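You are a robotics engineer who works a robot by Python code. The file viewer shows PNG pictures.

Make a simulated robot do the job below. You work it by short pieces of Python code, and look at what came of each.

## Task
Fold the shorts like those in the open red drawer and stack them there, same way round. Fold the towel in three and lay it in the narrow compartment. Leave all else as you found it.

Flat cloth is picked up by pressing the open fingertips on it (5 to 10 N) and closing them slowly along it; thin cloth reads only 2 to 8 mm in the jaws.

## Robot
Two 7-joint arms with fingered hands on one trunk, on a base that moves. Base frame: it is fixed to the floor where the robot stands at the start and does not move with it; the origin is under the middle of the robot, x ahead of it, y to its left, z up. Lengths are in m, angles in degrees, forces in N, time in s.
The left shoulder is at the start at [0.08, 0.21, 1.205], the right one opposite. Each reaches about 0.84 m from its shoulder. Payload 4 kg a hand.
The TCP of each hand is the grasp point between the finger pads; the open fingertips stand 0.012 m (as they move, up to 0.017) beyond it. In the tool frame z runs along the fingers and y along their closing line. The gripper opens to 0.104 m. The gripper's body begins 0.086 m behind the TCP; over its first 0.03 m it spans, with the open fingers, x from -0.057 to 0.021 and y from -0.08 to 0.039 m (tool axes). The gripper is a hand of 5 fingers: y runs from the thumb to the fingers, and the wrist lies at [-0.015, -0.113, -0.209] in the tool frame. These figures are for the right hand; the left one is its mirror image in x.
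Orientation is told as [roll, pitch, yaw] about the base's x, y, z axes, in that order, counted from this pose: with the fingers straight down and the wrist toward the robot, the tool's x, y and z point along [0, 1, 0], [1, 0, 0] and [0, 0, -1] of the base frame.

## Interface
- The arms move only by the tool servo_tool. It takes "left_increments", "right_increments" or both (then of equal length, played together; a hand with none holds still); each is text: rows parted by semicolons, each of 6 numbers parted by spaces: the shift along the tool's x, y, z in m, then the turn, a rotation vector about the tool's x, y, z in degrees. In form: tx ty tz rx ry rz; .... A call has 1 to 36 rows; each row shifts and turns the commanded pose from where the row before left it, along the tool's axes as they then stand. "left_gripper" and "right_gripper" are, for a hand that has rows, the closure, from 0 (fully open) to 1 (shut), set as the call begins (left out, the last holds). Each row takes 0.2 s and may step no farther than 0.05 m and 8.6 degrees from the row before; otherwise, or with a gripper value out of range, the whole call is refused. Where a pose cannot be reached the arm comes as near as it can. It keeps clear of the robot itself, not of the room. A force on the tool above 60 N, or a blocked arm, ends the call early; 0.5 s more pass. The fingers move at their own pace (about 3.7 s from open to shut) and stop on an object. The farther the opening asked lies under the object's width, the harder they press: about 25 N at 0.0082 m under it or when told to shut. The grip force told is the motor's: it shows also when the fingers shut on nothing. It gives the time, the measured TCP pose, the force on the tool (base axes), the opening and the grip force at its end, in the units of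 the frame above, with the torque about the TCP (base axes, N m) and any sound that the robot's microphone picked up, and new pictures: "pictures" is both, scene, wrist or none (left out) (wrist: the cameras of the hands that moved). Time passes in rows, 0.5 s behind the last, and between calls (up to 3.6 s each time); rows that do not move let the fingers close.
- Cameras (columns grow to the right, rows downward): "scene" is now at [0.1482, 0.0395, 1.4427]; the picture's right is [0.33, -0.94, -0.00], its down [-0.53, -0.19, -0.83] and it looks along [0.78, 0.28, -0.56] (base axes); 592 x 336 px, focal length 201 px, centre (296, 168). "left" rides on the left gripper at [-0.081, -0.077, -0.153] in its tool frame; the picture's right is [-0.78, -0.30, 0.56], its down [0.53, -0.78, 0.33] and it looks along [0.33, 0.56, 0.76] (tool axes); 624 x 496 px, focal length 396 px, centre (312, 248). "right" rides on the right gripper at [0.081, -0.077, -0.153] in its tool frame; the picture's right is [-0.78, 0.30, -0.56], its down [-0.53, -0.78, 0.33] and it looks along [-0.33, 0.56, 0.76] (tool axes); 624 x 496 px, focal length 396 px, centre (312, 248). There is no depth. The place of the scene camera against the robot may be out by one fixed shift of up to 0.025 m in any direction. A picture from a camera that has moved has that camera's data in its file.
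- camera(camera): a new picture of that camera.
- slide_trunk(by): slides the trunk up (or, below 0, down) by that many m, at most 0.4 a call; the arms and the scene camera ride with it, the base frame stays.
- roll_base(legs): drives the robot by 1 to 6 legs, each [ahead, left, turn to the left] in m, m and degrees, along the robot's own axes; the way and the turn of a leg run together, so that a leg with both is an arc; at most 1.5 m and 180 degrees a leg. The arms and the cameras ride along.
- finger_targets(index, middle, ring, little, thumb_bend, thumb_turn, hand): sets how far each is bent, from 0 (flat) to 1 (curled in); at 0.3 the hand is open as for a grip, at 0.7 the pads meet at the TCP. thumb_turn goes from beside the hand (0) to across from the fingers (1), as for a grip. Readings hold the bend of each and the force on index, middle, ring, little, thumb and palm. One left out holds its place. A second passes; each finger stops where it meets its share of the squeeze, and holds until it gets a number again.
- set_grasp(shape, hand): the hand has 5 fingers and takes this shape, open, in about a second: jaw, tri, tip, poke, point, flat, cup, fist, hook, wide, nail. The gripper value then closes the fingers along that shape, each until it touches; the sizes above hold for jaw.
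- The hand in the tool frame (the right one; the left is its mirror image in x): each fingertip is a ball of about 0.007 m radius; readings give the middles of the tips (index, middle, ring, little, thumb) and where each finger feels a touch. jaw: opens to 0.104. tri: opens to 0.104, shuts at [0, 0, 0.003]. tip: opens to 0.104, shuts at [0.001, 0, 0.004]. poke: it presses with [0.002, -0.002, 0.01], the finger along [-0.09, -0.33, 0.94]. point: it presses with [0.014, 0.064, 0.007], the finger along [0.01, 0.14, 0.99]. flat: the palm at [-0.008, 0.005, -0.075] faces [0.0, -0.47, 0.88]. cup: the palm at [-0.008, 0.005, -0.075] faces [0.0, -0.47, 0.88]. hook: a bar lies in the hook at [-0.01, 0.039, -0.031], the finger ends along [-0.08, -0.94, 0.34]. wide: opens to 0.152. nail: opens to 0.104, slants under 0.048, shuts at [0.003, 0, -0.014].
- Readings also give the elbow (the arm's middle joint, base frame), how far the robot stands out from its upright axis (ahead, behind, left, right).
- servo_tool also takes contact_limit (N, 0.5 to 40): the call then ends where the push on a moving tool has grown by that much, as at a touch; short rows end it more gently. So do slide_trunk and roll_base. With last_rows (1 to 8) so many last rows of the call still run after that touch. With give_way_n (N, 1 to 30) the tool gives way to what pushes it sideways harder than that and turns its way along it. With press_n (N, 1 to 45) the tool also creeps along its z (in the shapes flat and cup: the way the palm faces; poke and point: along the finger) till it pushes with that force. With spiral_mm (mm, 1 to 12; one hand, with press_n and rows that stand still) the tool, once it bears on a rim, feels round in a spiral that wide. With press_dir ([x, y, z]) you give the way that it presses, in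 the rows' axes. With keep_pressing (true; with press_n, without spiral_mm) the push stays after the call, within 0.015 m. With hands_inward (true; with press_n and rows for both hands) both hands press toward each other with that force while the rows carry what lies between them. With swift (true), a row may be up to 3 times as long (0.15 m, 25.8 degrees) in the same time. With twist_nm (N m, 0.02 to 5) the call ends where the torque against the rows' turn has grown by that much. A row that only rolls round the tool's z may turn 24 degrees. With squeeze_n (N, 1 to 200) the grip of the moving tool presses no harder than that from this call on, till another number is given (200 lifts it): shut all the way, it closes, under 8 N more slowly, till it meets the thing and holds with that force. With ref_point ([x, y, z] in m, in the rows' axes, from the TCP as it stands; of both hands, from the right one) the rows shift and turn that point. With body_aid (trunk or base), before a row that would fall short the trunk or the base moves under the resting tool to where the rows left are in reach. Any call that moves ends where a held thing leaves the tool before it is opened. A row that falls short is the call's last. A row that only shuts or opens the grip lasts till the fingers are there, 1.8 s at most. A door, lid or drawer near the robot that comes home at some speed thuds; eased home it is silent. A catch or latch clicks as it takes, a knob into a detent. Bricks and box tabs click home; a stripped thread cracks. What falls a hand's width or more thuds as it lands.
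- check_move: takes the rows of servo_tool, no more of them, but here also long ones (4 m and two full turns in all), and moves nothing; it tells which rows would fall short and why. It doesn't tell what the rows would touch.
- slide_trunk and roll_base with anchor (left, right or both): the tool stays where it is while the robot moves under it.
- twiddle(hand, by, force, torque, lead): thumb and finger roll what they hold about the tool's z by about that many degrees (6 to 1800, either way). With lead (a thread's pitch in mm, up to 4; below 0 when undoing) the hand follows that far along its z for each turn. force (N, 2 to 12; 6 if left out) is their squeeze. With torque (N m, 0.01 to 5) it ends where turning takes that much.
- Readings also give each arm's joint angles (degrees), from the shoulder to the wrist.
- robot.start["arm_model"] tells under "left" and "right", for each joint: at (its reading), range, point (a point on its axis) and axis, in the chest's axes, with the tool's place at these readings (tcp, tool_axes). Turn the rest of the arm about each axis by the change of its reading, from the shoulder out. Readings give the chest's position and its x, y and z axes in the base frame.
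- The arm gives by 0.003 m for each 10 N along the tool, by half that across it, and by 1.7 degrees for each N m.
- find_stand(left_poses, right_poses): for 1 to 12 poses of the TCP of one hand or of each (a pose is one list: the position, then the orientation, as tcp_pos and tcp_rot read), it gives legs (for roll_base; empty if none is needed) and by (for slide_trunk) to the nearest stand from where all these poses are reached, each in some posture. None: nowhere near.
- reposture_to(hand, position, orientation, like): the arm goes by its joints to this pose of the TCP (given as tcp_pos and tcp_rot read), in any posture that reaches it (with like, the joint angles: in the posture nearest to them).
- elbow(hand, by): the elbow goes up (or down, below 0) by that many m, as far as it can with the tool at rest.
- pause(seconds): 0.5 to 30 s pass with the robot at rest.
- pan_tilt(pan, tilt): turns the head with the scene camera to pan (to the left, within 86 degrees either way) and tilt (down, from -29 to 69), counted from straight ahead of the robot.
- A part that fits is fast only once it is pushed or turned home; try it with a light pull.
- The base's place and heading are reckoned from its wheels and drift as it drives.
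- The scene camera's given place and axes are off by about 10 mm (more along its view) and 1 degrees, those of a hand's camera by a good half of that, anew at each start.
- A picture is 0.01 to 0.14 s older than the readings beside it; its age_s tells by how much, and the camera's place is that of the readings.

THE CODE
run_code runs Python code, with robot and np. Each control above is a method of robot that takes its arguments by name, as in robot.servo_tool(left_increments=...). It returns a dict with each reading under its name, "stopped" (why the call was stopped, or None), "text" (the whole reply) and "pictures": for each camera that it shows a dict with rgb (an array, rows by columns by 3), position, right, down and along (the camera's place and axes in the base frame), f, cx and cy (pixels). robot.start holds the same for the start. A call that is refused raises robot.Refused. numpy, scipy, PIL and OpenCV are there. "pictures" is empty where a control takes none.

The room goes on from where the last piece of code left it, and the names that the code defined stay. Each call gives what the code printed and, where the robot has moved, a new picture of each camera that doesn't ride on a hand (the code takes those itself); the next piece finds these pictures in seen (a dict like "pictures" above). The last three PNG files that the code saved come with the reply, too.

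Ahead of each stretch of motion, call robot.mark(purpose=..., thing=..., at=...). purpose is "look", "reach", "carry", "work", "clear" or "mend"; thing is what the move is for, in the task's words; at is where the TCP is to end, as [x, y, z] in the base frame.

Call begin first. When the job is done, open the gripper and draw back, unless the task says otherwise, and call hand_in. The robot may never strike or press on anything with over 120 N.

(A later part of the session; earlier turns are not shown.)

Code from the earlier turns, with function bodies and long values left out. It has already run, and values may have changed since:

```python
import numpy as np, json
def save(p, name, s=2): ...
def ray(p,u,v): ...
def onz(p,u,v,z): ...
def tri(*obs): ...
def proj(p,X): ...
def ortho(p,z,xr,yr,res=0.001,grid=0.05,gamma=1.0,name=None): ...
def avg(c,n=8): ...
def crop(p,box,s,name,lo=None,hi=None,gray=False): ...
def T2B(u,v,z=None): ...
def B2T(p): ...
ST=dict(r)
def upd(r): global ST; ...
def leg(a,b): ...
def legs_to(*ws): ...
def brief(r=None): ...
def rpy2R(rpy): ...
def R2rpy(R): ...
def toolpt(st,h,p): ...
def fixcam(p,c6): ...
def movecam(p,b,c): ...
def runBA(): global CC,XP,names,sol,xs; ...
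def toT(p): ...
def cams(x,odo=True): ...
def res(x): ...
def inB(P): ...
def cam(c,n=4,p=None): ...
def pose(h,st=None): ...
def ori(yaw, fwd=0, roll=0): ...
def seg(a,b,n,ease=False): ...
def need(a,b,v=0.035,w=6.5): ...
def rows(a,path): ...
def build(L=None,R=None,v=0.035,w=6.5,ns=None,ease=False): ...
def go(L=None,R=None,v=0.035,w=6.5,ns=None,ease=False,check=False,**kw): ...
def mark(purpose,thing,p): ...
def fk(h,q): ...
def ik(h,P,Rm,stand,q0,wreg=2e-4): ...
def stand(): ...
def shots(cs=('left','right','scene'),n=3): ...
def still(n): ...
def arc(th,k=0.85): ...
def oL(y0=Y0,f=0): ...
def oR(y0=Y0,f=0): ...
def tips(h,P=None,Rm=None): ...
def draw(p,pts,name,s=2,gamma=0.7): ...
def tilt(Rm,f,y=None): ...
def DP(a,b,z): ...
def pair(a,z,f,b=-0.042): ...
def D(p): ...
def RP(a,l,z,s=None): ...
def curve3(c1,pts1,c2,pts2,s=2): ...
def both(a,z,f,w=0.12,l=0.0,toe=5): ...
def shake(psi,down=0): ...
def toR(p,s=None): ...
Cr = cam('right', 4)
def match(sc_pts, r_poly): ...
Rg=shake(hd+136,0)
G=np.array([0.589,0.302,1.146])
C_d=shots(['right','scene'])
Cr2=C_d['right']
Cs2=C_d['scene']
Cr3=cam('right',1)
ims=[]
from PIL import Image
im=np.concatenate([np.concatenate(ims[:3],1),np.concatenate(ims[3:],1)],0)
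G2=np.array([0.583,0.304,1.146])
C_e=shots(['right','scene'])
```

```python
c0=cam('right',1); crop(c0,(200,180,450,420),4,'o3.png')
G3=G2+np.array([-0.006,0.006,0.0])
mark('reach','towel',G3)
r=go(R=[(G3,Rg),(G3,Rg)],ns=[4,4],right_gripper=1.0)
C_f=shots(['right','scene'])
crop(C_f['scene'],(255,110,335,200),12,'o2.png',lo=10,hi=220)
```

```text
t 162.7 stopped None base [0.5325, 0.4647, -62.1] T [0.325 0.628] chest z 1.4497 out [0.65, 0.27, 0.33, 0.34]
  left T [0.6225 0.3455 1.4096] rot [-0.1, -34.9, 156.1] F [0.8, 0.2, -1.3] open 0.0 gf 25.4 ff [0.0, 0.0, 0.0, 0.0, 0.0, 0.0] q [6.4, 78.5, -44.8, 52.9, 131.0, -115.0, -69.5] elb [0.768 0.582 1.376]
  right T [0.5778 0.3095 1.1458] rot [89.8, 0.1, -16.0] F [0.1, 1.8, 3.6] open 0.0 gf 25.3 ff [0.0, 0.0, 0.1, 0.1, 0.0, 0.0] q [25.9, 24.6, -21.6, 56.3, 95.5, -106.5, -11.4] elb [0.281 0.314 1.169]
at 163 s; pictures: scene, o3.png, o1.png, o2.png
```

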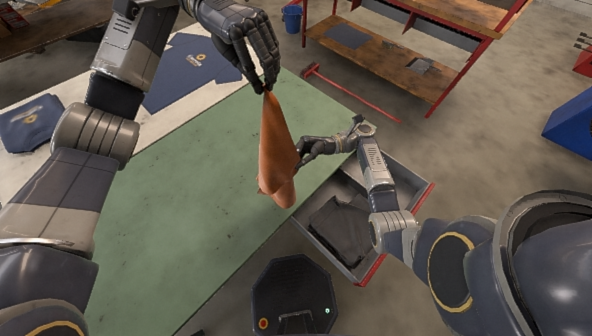

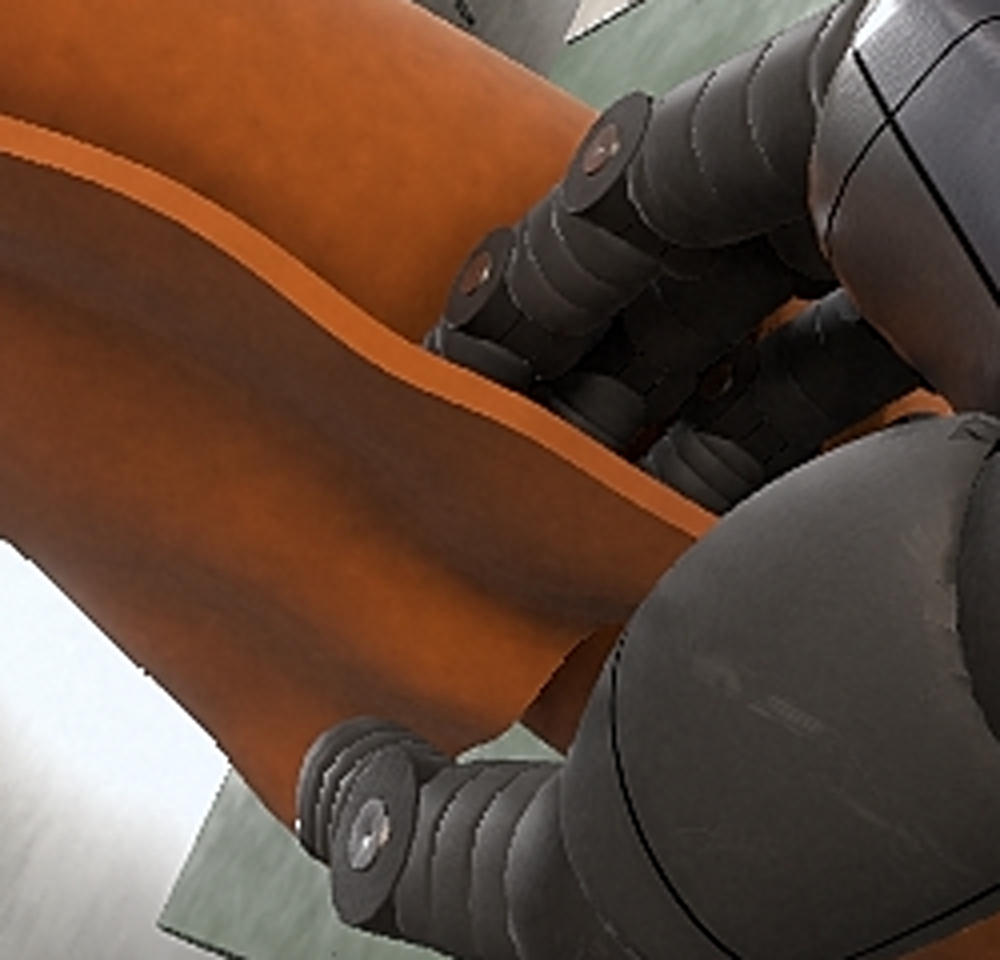

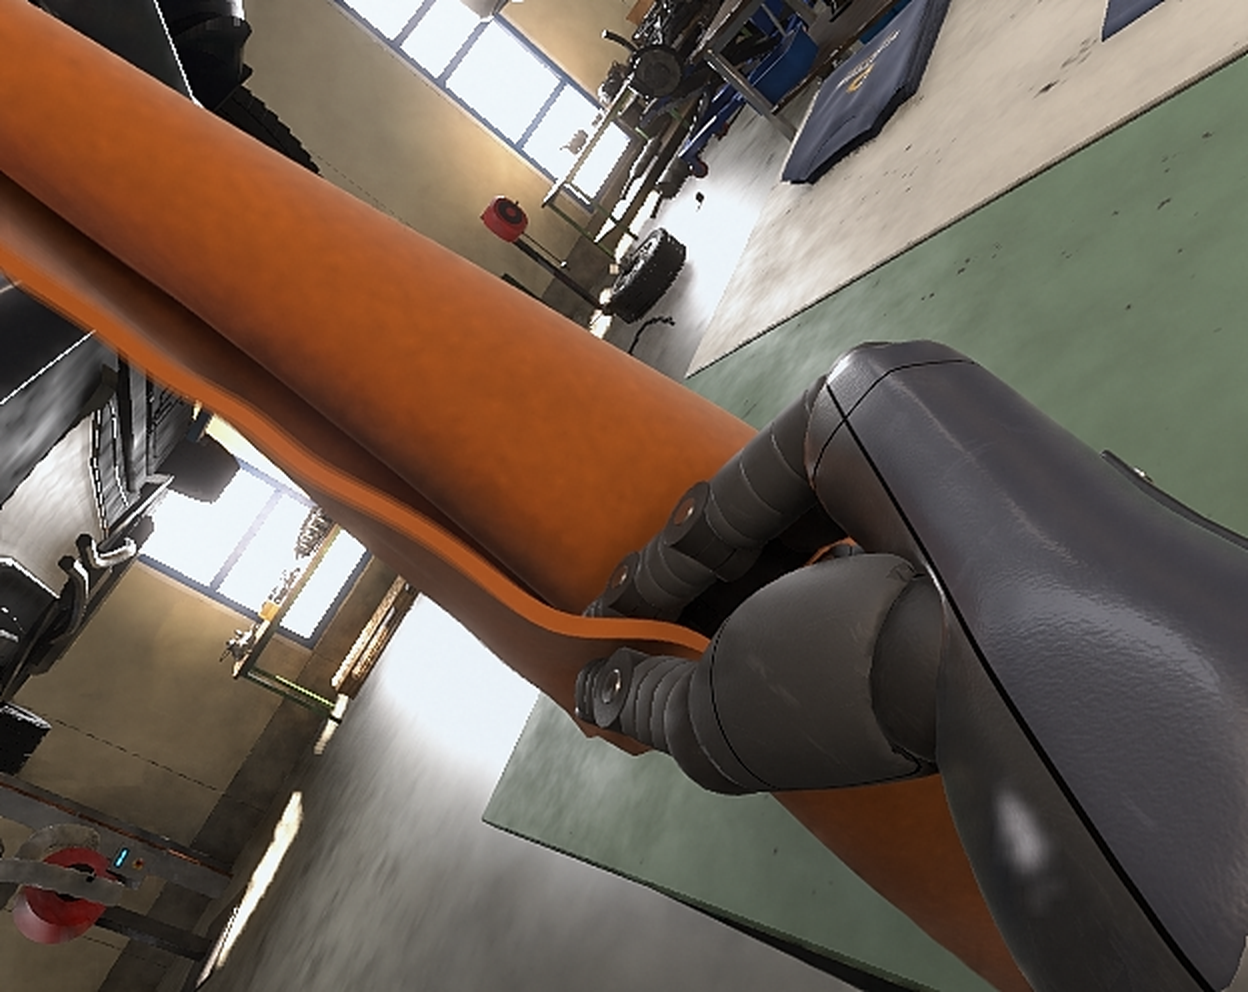

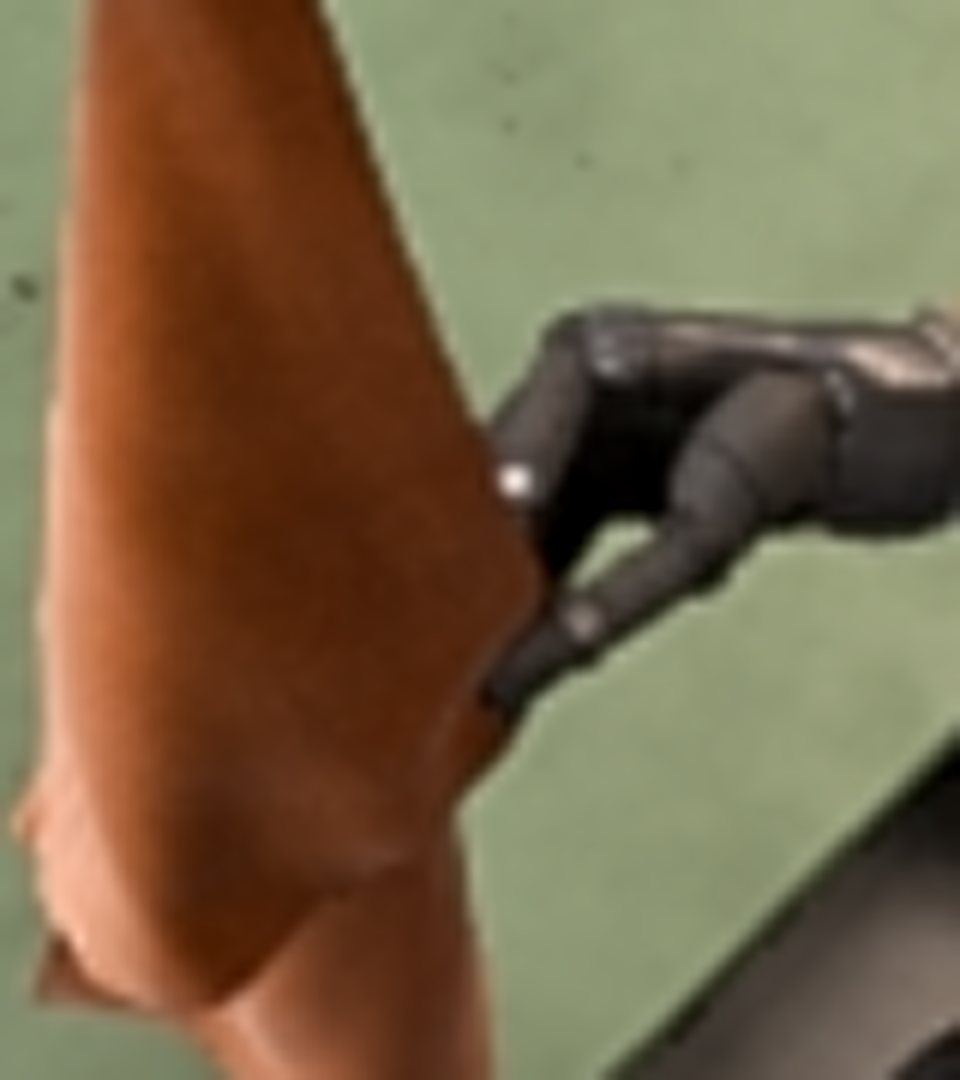

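```python
from scipy.spatial.transform import Rotation as Rot, Slerp
def slerp(R0,R1,t):
    return Slerp([0,1],Rot.from_matrix([R0,R1]))([t]).as_matrix()[0]
hd=stand()[2]
PL0,RL0=pose('left'); PR0,RR0=pose('right')
print(toR(PL0),toR(PR0),np.linalg.norm(PL0-PR0))
bb=both(0.47,1.45,35,w=0.128); print(type(bb), bb if not isinstance(bb,dict) else bb.keys())
```

```text
[ 0.409 -0.021  1.41 ] [ 0.399 -0.077  1.146] 0.26997386910588217
<class 'tuple'> ((array([0.76529085, 0.41884979, 1.45      ]), array([[ 0.70250509,  0.56287319,  0.43550013],
       [ 0.7099208 , -0.59722934, -0.37326876],
       [ 0.04999048,  0.5713938 , -0.81915204]])), (array([0.59869265, 0.22447634, 1.45      ]), array([[ 0.59409056,  0.67631061,  0.43550013],
       [ 0.8028433 , -0.46487963, -0.37326876],
       [-0.04999048,  0.5713938 , -0.81915204]])))
at 163 s; pictures: none, as the robot has not moved
```

```python
def spread_path(a=0.47,z=1.46,w=0.128,f=35,n=8):
    (PL1,RL1),(PR1,RR1)=both(a,z,f,w=w)
    d0=(PR0-PL0); d1=(PR1-PL1); n0=np.linalg.norm(d0); n1=np.linalg.norm(d1)
    om=np.arccos(d0@d1/n0/n1)
    Ls=[];Rs=[]
    for i in range(1,n+1):
        t=i/n
        pl=PL0+(PL1-PL0)*t
        dd=(np.sin((1-t)*om)*d0/n0+np.sin(t*om)*d1/n1)/np.sin(om)
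        d=n0+(n1-n0)*t-0.018*np.sin(np.pi*t)
        Rl=ori(hd-142+137*t,35+(f-35)*t)
        Rl=slerp(Rl,Rl@(ori(hd-5,f).T@RL1),t)
        Ls.append((pl,Rl)); Rs.append((pl+dd*d,slerp(RR0,RR1,t)))
    return Ls,Rs
Ls,Rs=spread_path()
for (pl,_),(pr,_) in zip(Ls,Rs): print(np.round(toR(pl),3),np.round(toR(pr),3),round(np.linalg.norm(pl-pr),3))
c=go(L=Ls,R=Rs,ns=[3]*8,check=True)
```

```text
[ 0.417 -0.002  1.416] [ 0.407 -0.099  1.173] 0.261
[0.424 0.017 1.422] [ 0.416 -0.116  1.206] 0.254
[0.432 0.035 1.428] [ 0.425 -0.129  1.242] 0.248
[0.44  0.054 1.435] [ 0.434 -0.137  1.281] 0.245
[0.447 0.072 1.441] [ 0.442 -0.141  1.322] 0.245
[0.455 0.091 1.447] [ 0.452 -0.142  1.365] 0.247
[0.462 0.109 1.454] [ 0.461 -0.138  1.411] 0.251
[0.47  0.128 1.46 ] [ 0.47  -0.128  1.46 ] 0.256
every row is in reach
left fingertips at the last pose, as now bent (base frame): [[0.86, 0.108, 1.456], [0.878, 0.107, 1.459], [0.89, 0.121, 1.46], [0.902, 0.131, 1.473], [0.866, 0.114, 1.456]]
right fingertips at the last pose, as now bent (base frame): [[0.648, -0.014, 1.458], [0.63, -0.022, 1.458], [0.614, -0.026, 1.46], [0.599, -0.029, 1.472], [0.635, -0.008, 1.452]]
at 166 s; pictures: scene
```

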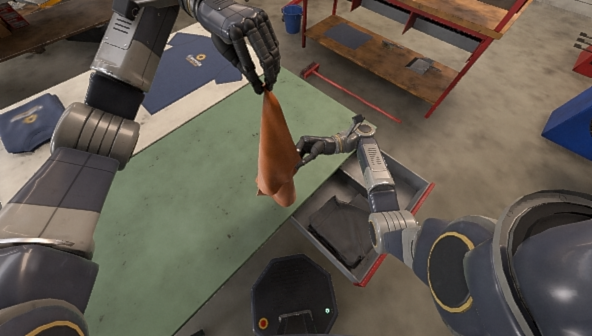

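```python
Ls,Rs=spread_path(a=0.53,z=1.45)
c=go(L=Ls,R=Rs,ns=[3]*8,check=True)
if 'every row is in reach' in c['text']:
    mark('work','towel',Rs[-1][0])
    r=go(L=Ls,R=Rs,ns=[3]*8)
    C_g=shots(['left','right','scene'])
```

```text
every row is in reach
left fingertips at the last pose, as now bent (base frame): [[0.888, 0.055, 1.447], [0.906, 0.054, 1.449], [0.918, 0.068, 1.451], [0.931, 0.078, 1.463], [0.894, 0.061, 1.447]]
right fingertips at the last pose, as now bent (base frame): [[0.676, -0.066, 1.448], [0.658, -0.074, 1.448], [0.642, -0.078, 1.45], [0.627, -0.082, 1.462], [0.663, -0.06, 1.442]]
t 176.1 stopped None base [0.5325, 0.4647, -62.1] T [0.325 0.628] chest z 1.4495 out [0.56, 0.27, 0.48, 0.38]
  left T [0.8109 0.3809 1.4503] rot [3.2, -35.3, -67.9] F [-2.2, -2.2, -2.3] open 0.0 gf 24.8 ff [0.0, 0.1, 0.0, 0.0, 0.1, 0.0] q [39.6, 82.3, -56.6, 120.4, 31.7, -90.2, 53.0] elb [0.816 0.745 1.398]
  right T [0.6431 0.1841 1.4485] rot [-2.9, -35.0, -56.0] F [1.5, 1.1, -0.4] open 0.0 gf 24.5 ff [0.0, 0.0, 0.0, 0.0, 0.0, 0.1] q [21.3, 63.9, -36.9, 120.0, 15.2, -100.0, 30.2] elb [0.358 0.179 1.303]
at 176 s; pictures: scene, o1.png, o2.png, o3.png
```

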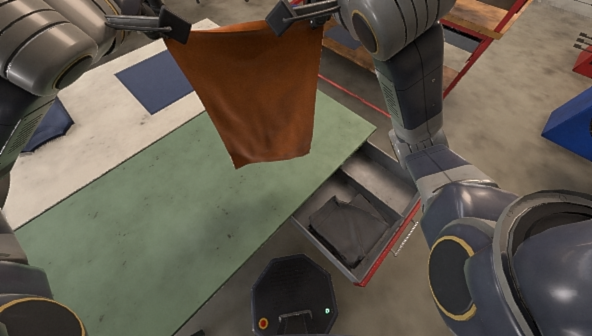

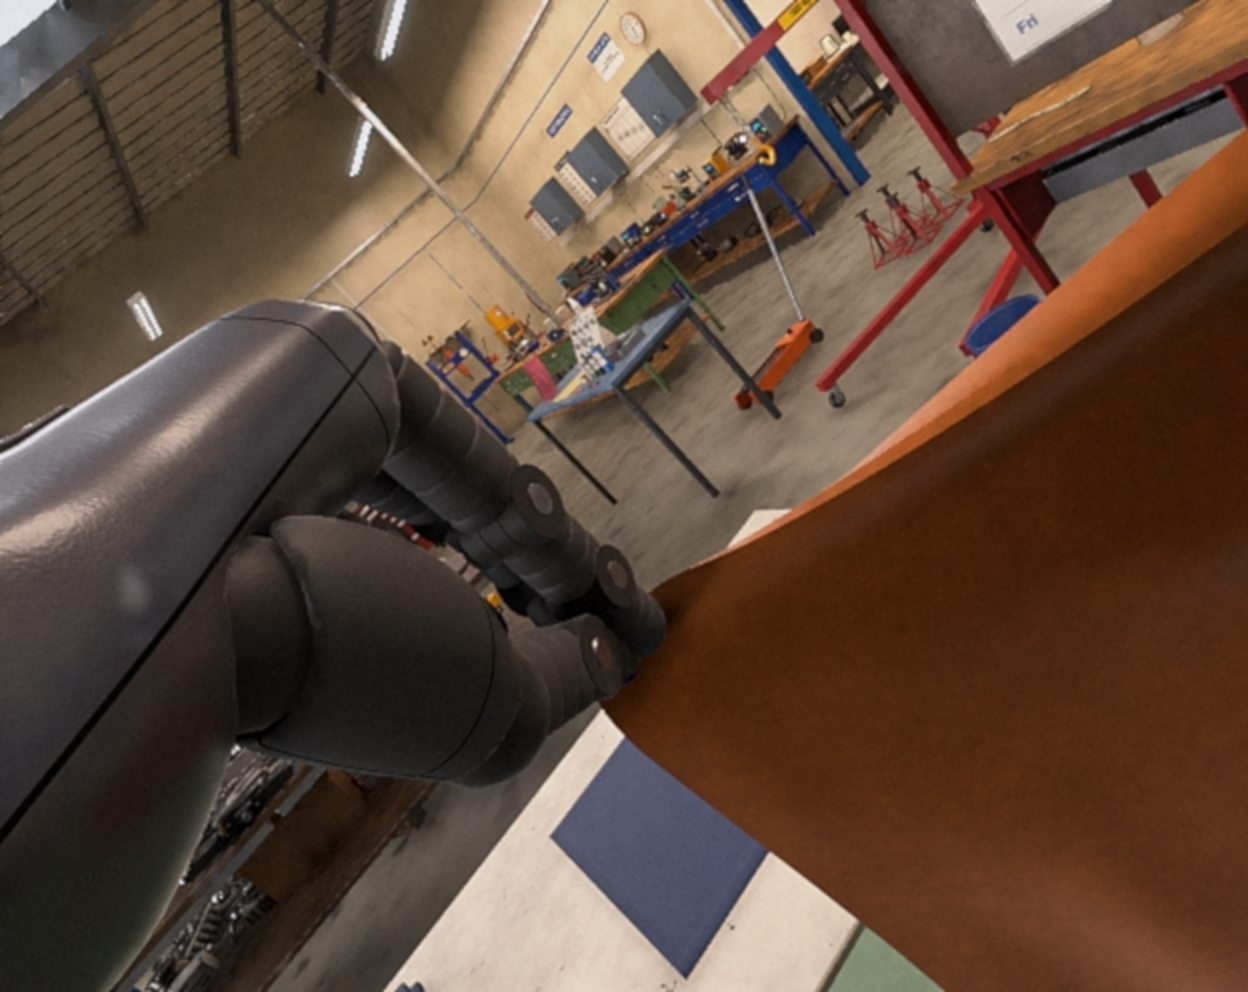

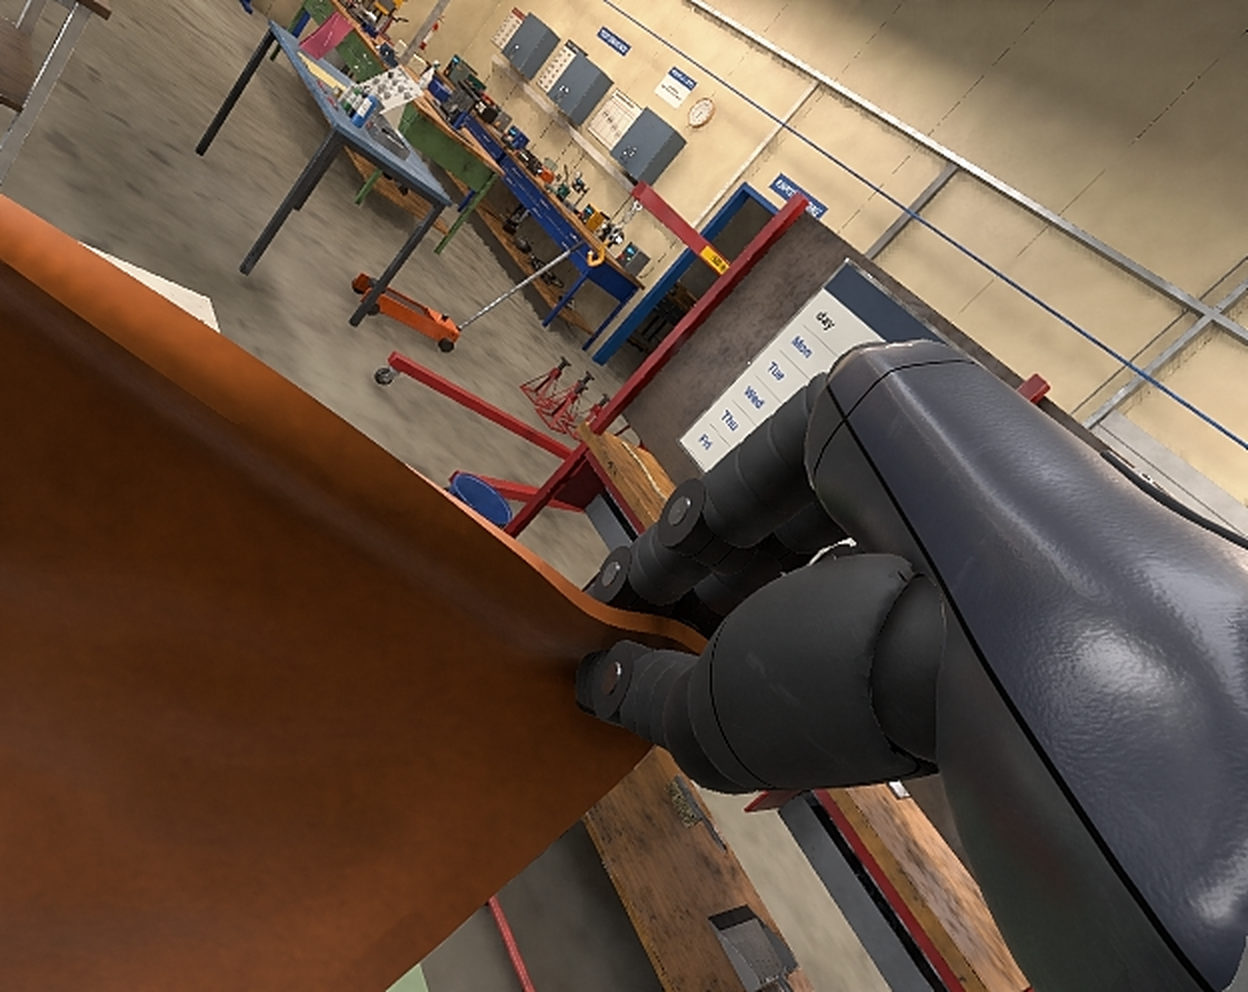

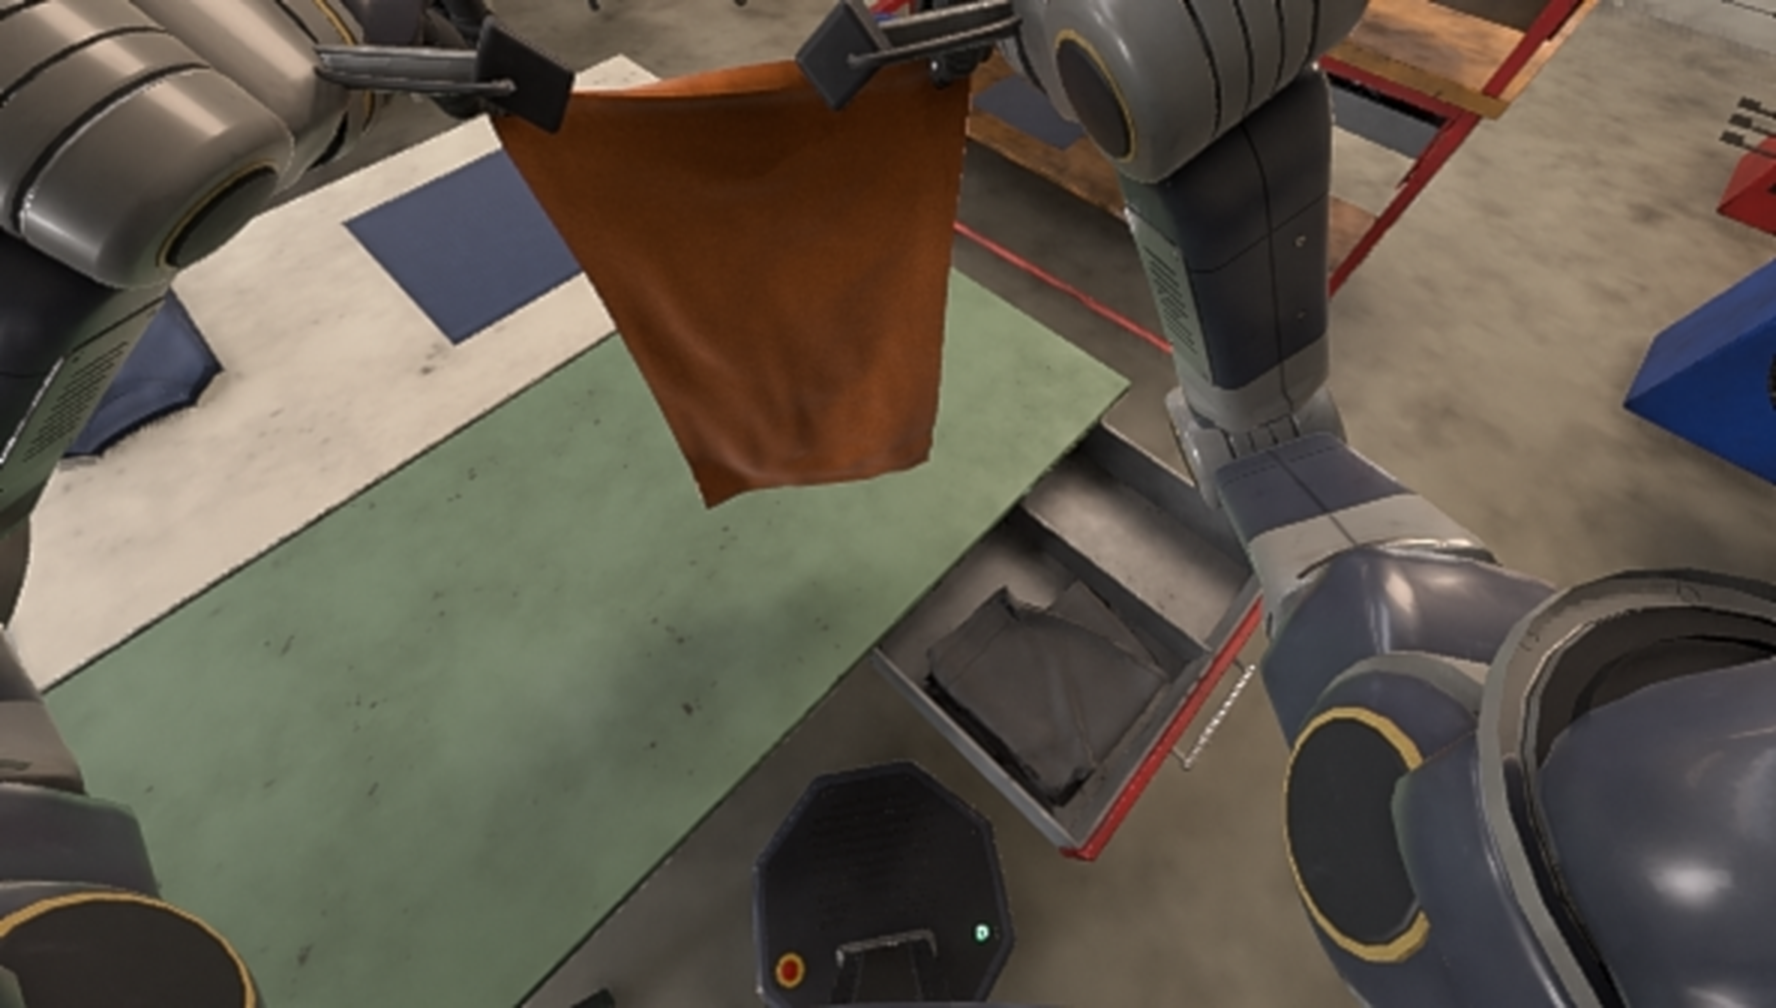

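```python
Cs=cam('scene',6)
crop(Cs,(150,0,350,190),5,'o1.png')
def on_a(C,px,py,a):
    o=C['position']; d=ray(C,px,py)
    if isinstance(d,tuple): o,d=d
    s=stand(); h=np.radians(s[2]); n=np.array([np.cos(h),np.sin(h),0]); p0=np.array([s[0],s[1],0])+a*n
    t=(p0-o)@n/(d@n); return toR(o+t*d)
for a in (0.52,0.535,0.55):
    print(a,[np.round(on_a(Cs,x/3,y/3,a),3) for x,y in [(708,507),(930,461),(820,483),(497,118),(970,80)]])
```

```text
0.52 [array([0.52 , 0.136, 0.956]), array([ 0.52 , -0.153,  0.994]), array([ 0.52 , -0.011,  0.977]), array([0.52 , 0.135, 1.44 ]), array([ 0.52 , -0.148,  1.438])]
0.535 [array([0.535, 0.142, 0.93 ]), array([ 0.535, -0.158,  0.969]), array([ 0.535, -0.01 ,  0.952]), array([0.535, 0.141, 1.432]), array([ 0.535, -0.153,  1.43 ])]
0.55 [array([0.55 , 0.149, 0.904]), array([ 0.55 , -0.162,  0.944]), array([ 0.55 , -0.009,  0.927]), array([0.55 , 0.147, 1.424]), array([ 0.55 , -0.157,  1.423])]
at 178 s; pictures: o1.png
```

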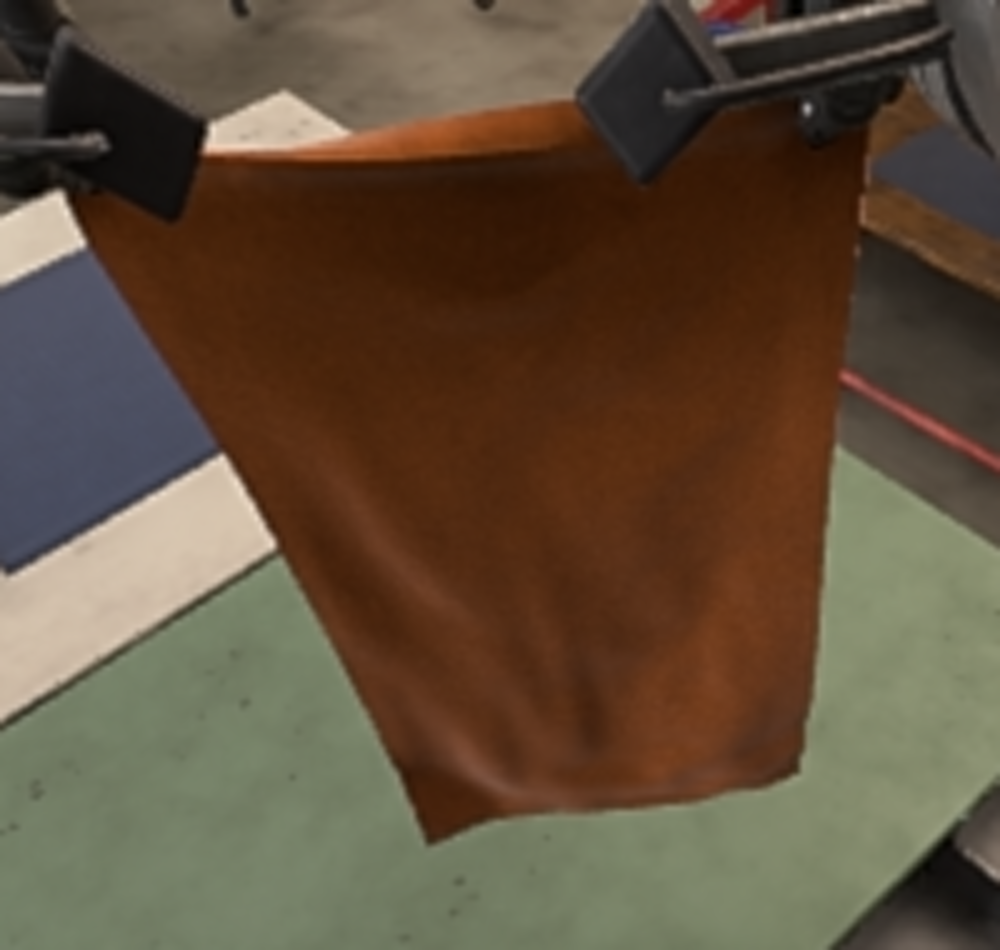

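```python
def pair(path,w=0.132,dz=0.0,l=0.0,toe=5):
    Ls=[];Rs=[]
    for a,z,f in path:
        x=both(a,z+dz,f,w=w,l=l,toe=toe); Ls.append(x[0]); Rs.append(x[1])
    return Ls,Rs
lay=[(0.73,1.335,48),(0.69,1.30,48),(0.62,1.26,46),(0.54,1.18,42),(0.46,1.10,32),(0.39,1.03,18),(0.34,0.985,5)]
fold=[(0.37,0.965,-5),(0.42,0.93,-15),(0.47,0.875,-22),(0.49,0.83,-25)]
Ls,Rs=pair(lay+fold,dz=0.12)
c=go(L=Ls,R=Rs,ns=[1]*len(Ls),check=True)
for i in range(len(Ls)):
    pass
print(ST.keys() if isinstance(ST,dict) else type(ST))
```

```text
every row is in reach
left fingertips at the last pose, as now bent (base frame): [[0.87, 0.094, 0.95], [0.888, 0.096, 0.942], [0.902, 0.105, 0.949], [0.92, 0.105, 0.958], [0.878, 0.098, 0.951]]
right fingertips at the last pose, as now bent (base frame): [[0.651, -0.028, 0.945], [0.634, -0.037, 0.944], [0.619, -0.044, 0.951], [0.61, -0.059, 0.96], [0.638, -0.024, 0.951]]
dict_keys(['stopped', 'text', 'clock', 'left_tcp_pos', 'left_tcp_rot', 'left_contact_force', 'left_ft_torque', 'left_opening', 'left_gripper_force', 'left_shape', 'left_bend', 'left_finger forces', 'left_fingertips', 'left_joint angles', 'left_elbow', 'right_tcp_pos', 'right_tcp_rot', 'right_contact_force', 'right_ft_torque', 'right_opening', 'right_gripper_force', 'right_shape', 'right_bend', 'right_finger forces', 'right_fingertips', 'right_joint angles', 'right_elbow', "left joints allow a turn about the tool's z of", "right joints allow a turn about the tool's z of", 'trunk travel left (down, up)', 'robot x, y, heading', 'stands out', 'chest position', 'chest axes', 'head pan, tilt', 'pictures'])
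at 178 s; pictures: scene
```

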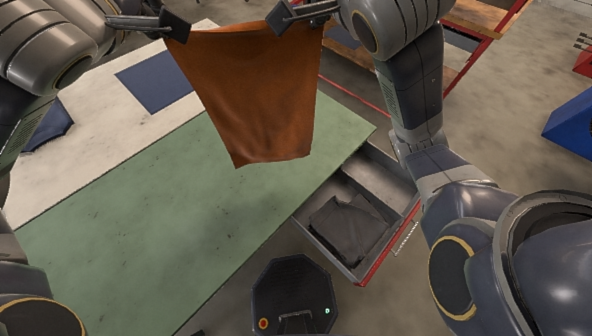

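```python
lg=legs_to((0.36,0.66,-3.5)); print(lg)
mark('carry','towel',np.array([0.36+0.53,0.66-0.16,1.335]))
r=upd(robot.roll_base(legs=lg)); brief()
r=upd(robot.slide_trunk(by=-0.11)); brief()
r=upd(robot.pan_tilt(pan=0,tilt=56))
C_h=shots(['scene'])
```

```text
[[0.0205, 0.044, 37.1]]
t 179.9 stopped None base [0.5758, 0.4824, -24.8] T [0.359 0.66 ] chest z 1.4495 out [0.56, 0.27, 0.48, 0.39]
  left T [0.8966 0.7592 1.4504] rot [3.2, -35.3, -30.6] F [-0.2, -1.9, -1.8] open 0.0 gf 25.0 ff [0.1, 0.0, 0.1, 0.1, 0.1, 0.1] q [39.5, 82.3, -56.6, 120.3, 31.7, -90.2, 53.0] elb [0.679 1.053 1.399]
  right T [0.8819 0.5011 1.4483] rot [-3.0, -34.8, -18.8] F [0.0, 2.5, 1.1] open 0.0 gf 24.6 ff [0.0, 0.0, 0.0, 0.1, 0.1, 0.1] q [21.2, 64.1, -36.9, 119.9, 15.3, -100.3, 30.2] elb [0.66  0.325 1.304]
t 181.8 stopped None base [0.5758, 0.4824, -24.9] T [0.359 0.66 ] chest z 1.3396 out [0.56, 0.27, 0.48, 0.38]
  left T [0.8962 0.7601 1.3409] rot [3.2, -35.3, -30.6] F [-0.5, -1.6, -2.1] open 0.0 gf 24.7 ff [0.0, 0.1, 0.1, 0.0, 0.0, 0.0] q [39.4, 82.3, -56.5, 120.2, 31.6, -90.2, 52.9] elb [0.68  1.052 1.289]
  right T [0.8815 0.5022 1.3391] rot [-3.0, -34.8, -18.7] F [0.8, 2.7, 0.1] open 0.0 gf 24.9 ff [0.0, 0.0, 0.1, 0.1, 0.0, 0.0] q [21.3, 64.1, -36.8, 119.9, 15.4, -100.2, 30.2] elb [0.66  0.325 1.194]
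at 183 s; pictures: scene, o1.png
```

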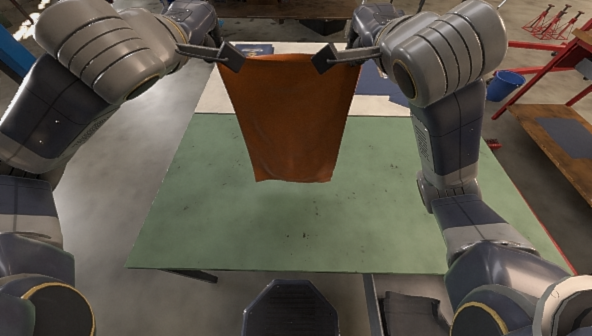

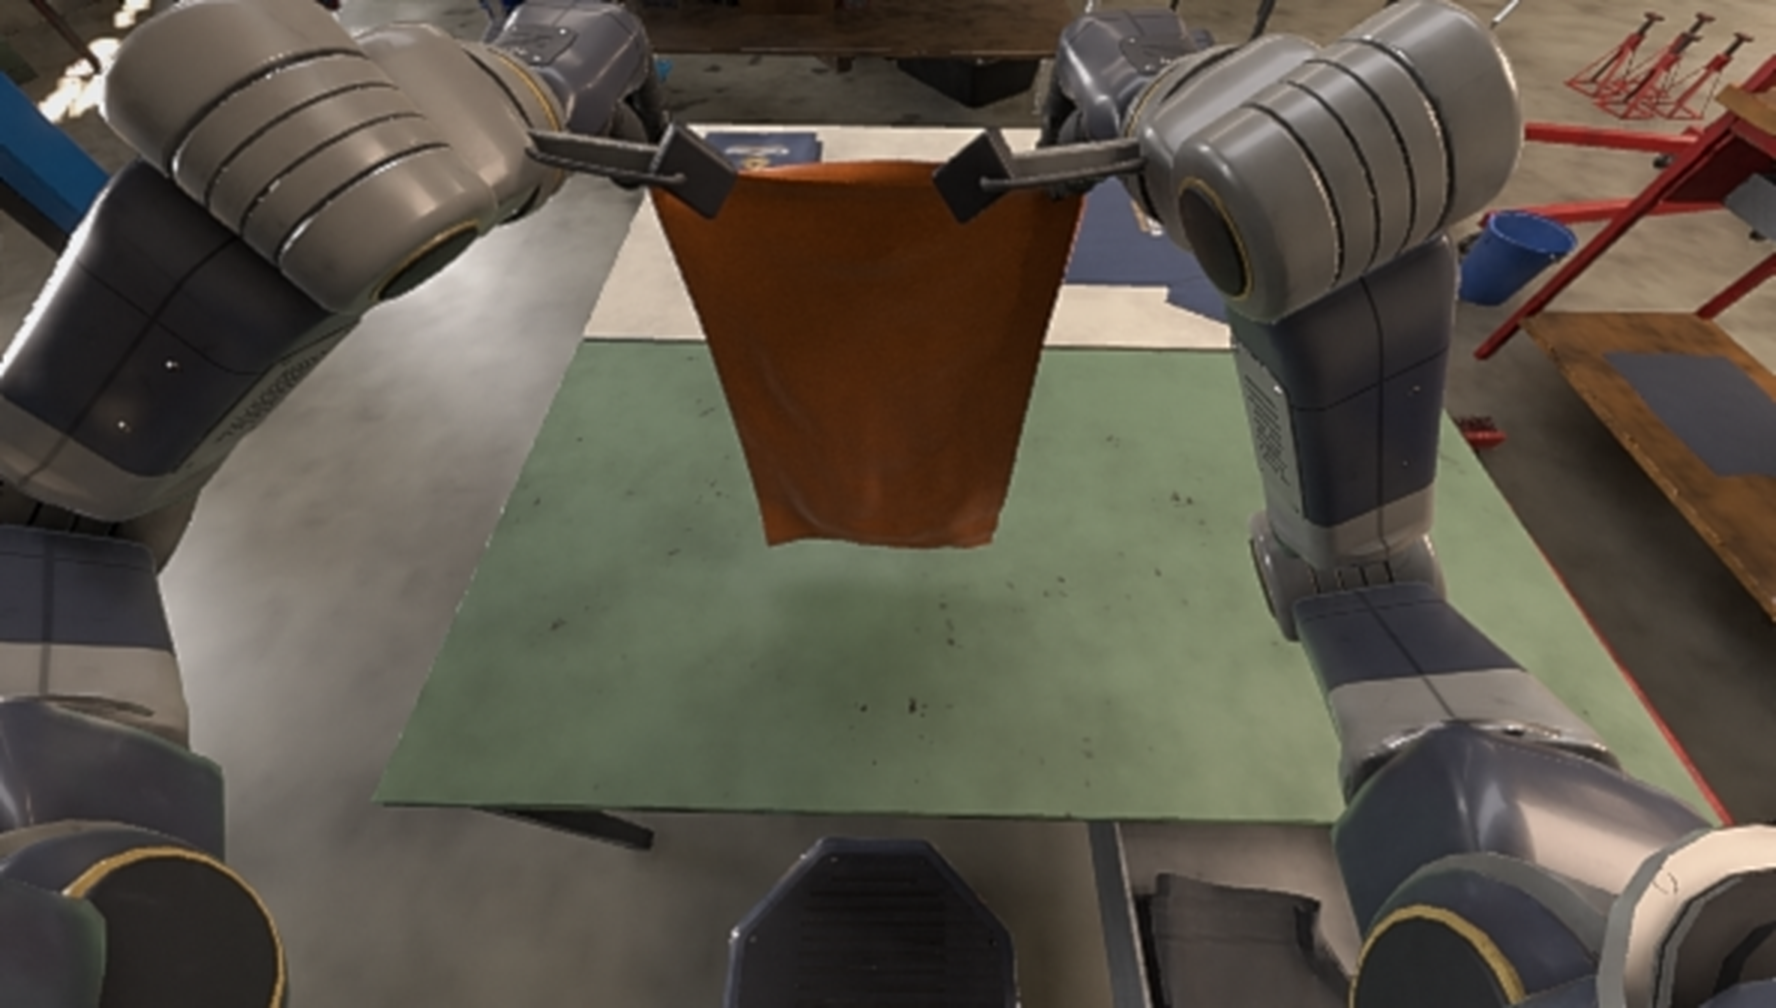

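```python
def pair(path,w=0.132,dz=0.0,l=0.0,toe=5,dzr=0.0,dar=0.0):
    Ls=[];Rs=[]
    for a,z,f in path:
        Ls.append(both(a,z+dz,f,w=w,l=l,toe=toe)[0]); Rs.append(both(a+dar,z+dz+dzr,f,w=w,l=l,toe=toe)[1])
    return Ls,Rs
path=[(0.56,1.34,37),(0.70,1.335,46),(0.735,1.325,48),(0.71,1.298,48),(0.64,1.265,46),(0.56,1.19,42),(0.49,1.125,35)]
ns=[2,4,2,2,3,4,4]
Ls,Rs=pair(path,dzr=-0.008)
c=go(L=Ls,R=Rs,ns=ns,check=True)
if 'every row is in reach' in c['text']:
    mark('work','towel',Rs[-1][0])
    r=go(L=Ls,R=Rs,ns=ns)
    C_i=shots(['left','right','scene'])
```

```text
every row is in reach
left fingertips at the last pose, as now bent (base frame): [[1.071, 0.39, 1.121], [1.087, 0.4, 1.123], [1.088, 0.419, 1.126], [1.092, 0.435, 1.138], [1.074, 0.398, 1.122]]
right fingertips at the last pose, as now bent (base frame): [[0.974, 0.161, 1.116], [0.966, 0.144, 1.116], [0.954, 0.131, 1.118], [0.945, 0.12, 1.13], [0.961, 0.158, 1.111]]
t 187.6 stopped None base [0.5758, 0.4824, -24.9] T [0.359 0.66 ] chest z 1.3391 out [0.52, 0.27, 0.48, 0.3]
  left T [0.855  0.762  1.1259] rot [3.2, -35.2, -31.0] F [0.5, -2.8, -1.5] open 0.0 gf 24.9 ff [0.0, 0.1, 0.0, 0.0, 0.1, 0.0] q [65.1, 41.6, -102.8, 127.2, -16.1, -66.4, 55.6] elb [0.529 1.053 1.118]
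  right T [0.8396 0.5005 1.1178] rot [-3.3, -35.1, -18.8] F [2.2, 2.1, 0.7] open 0.0 gf 24.8 ff [0.0, 0.1, 0.0, 0.1, 0.0, 0.1] q [42.6, -4.7, -55.4, 126.5, -13.0, -51.9, 4.4] elb [0.388 0.46  1.041]
at 188 s; pictures: scene, o1.png, o2.png, o3.png
```

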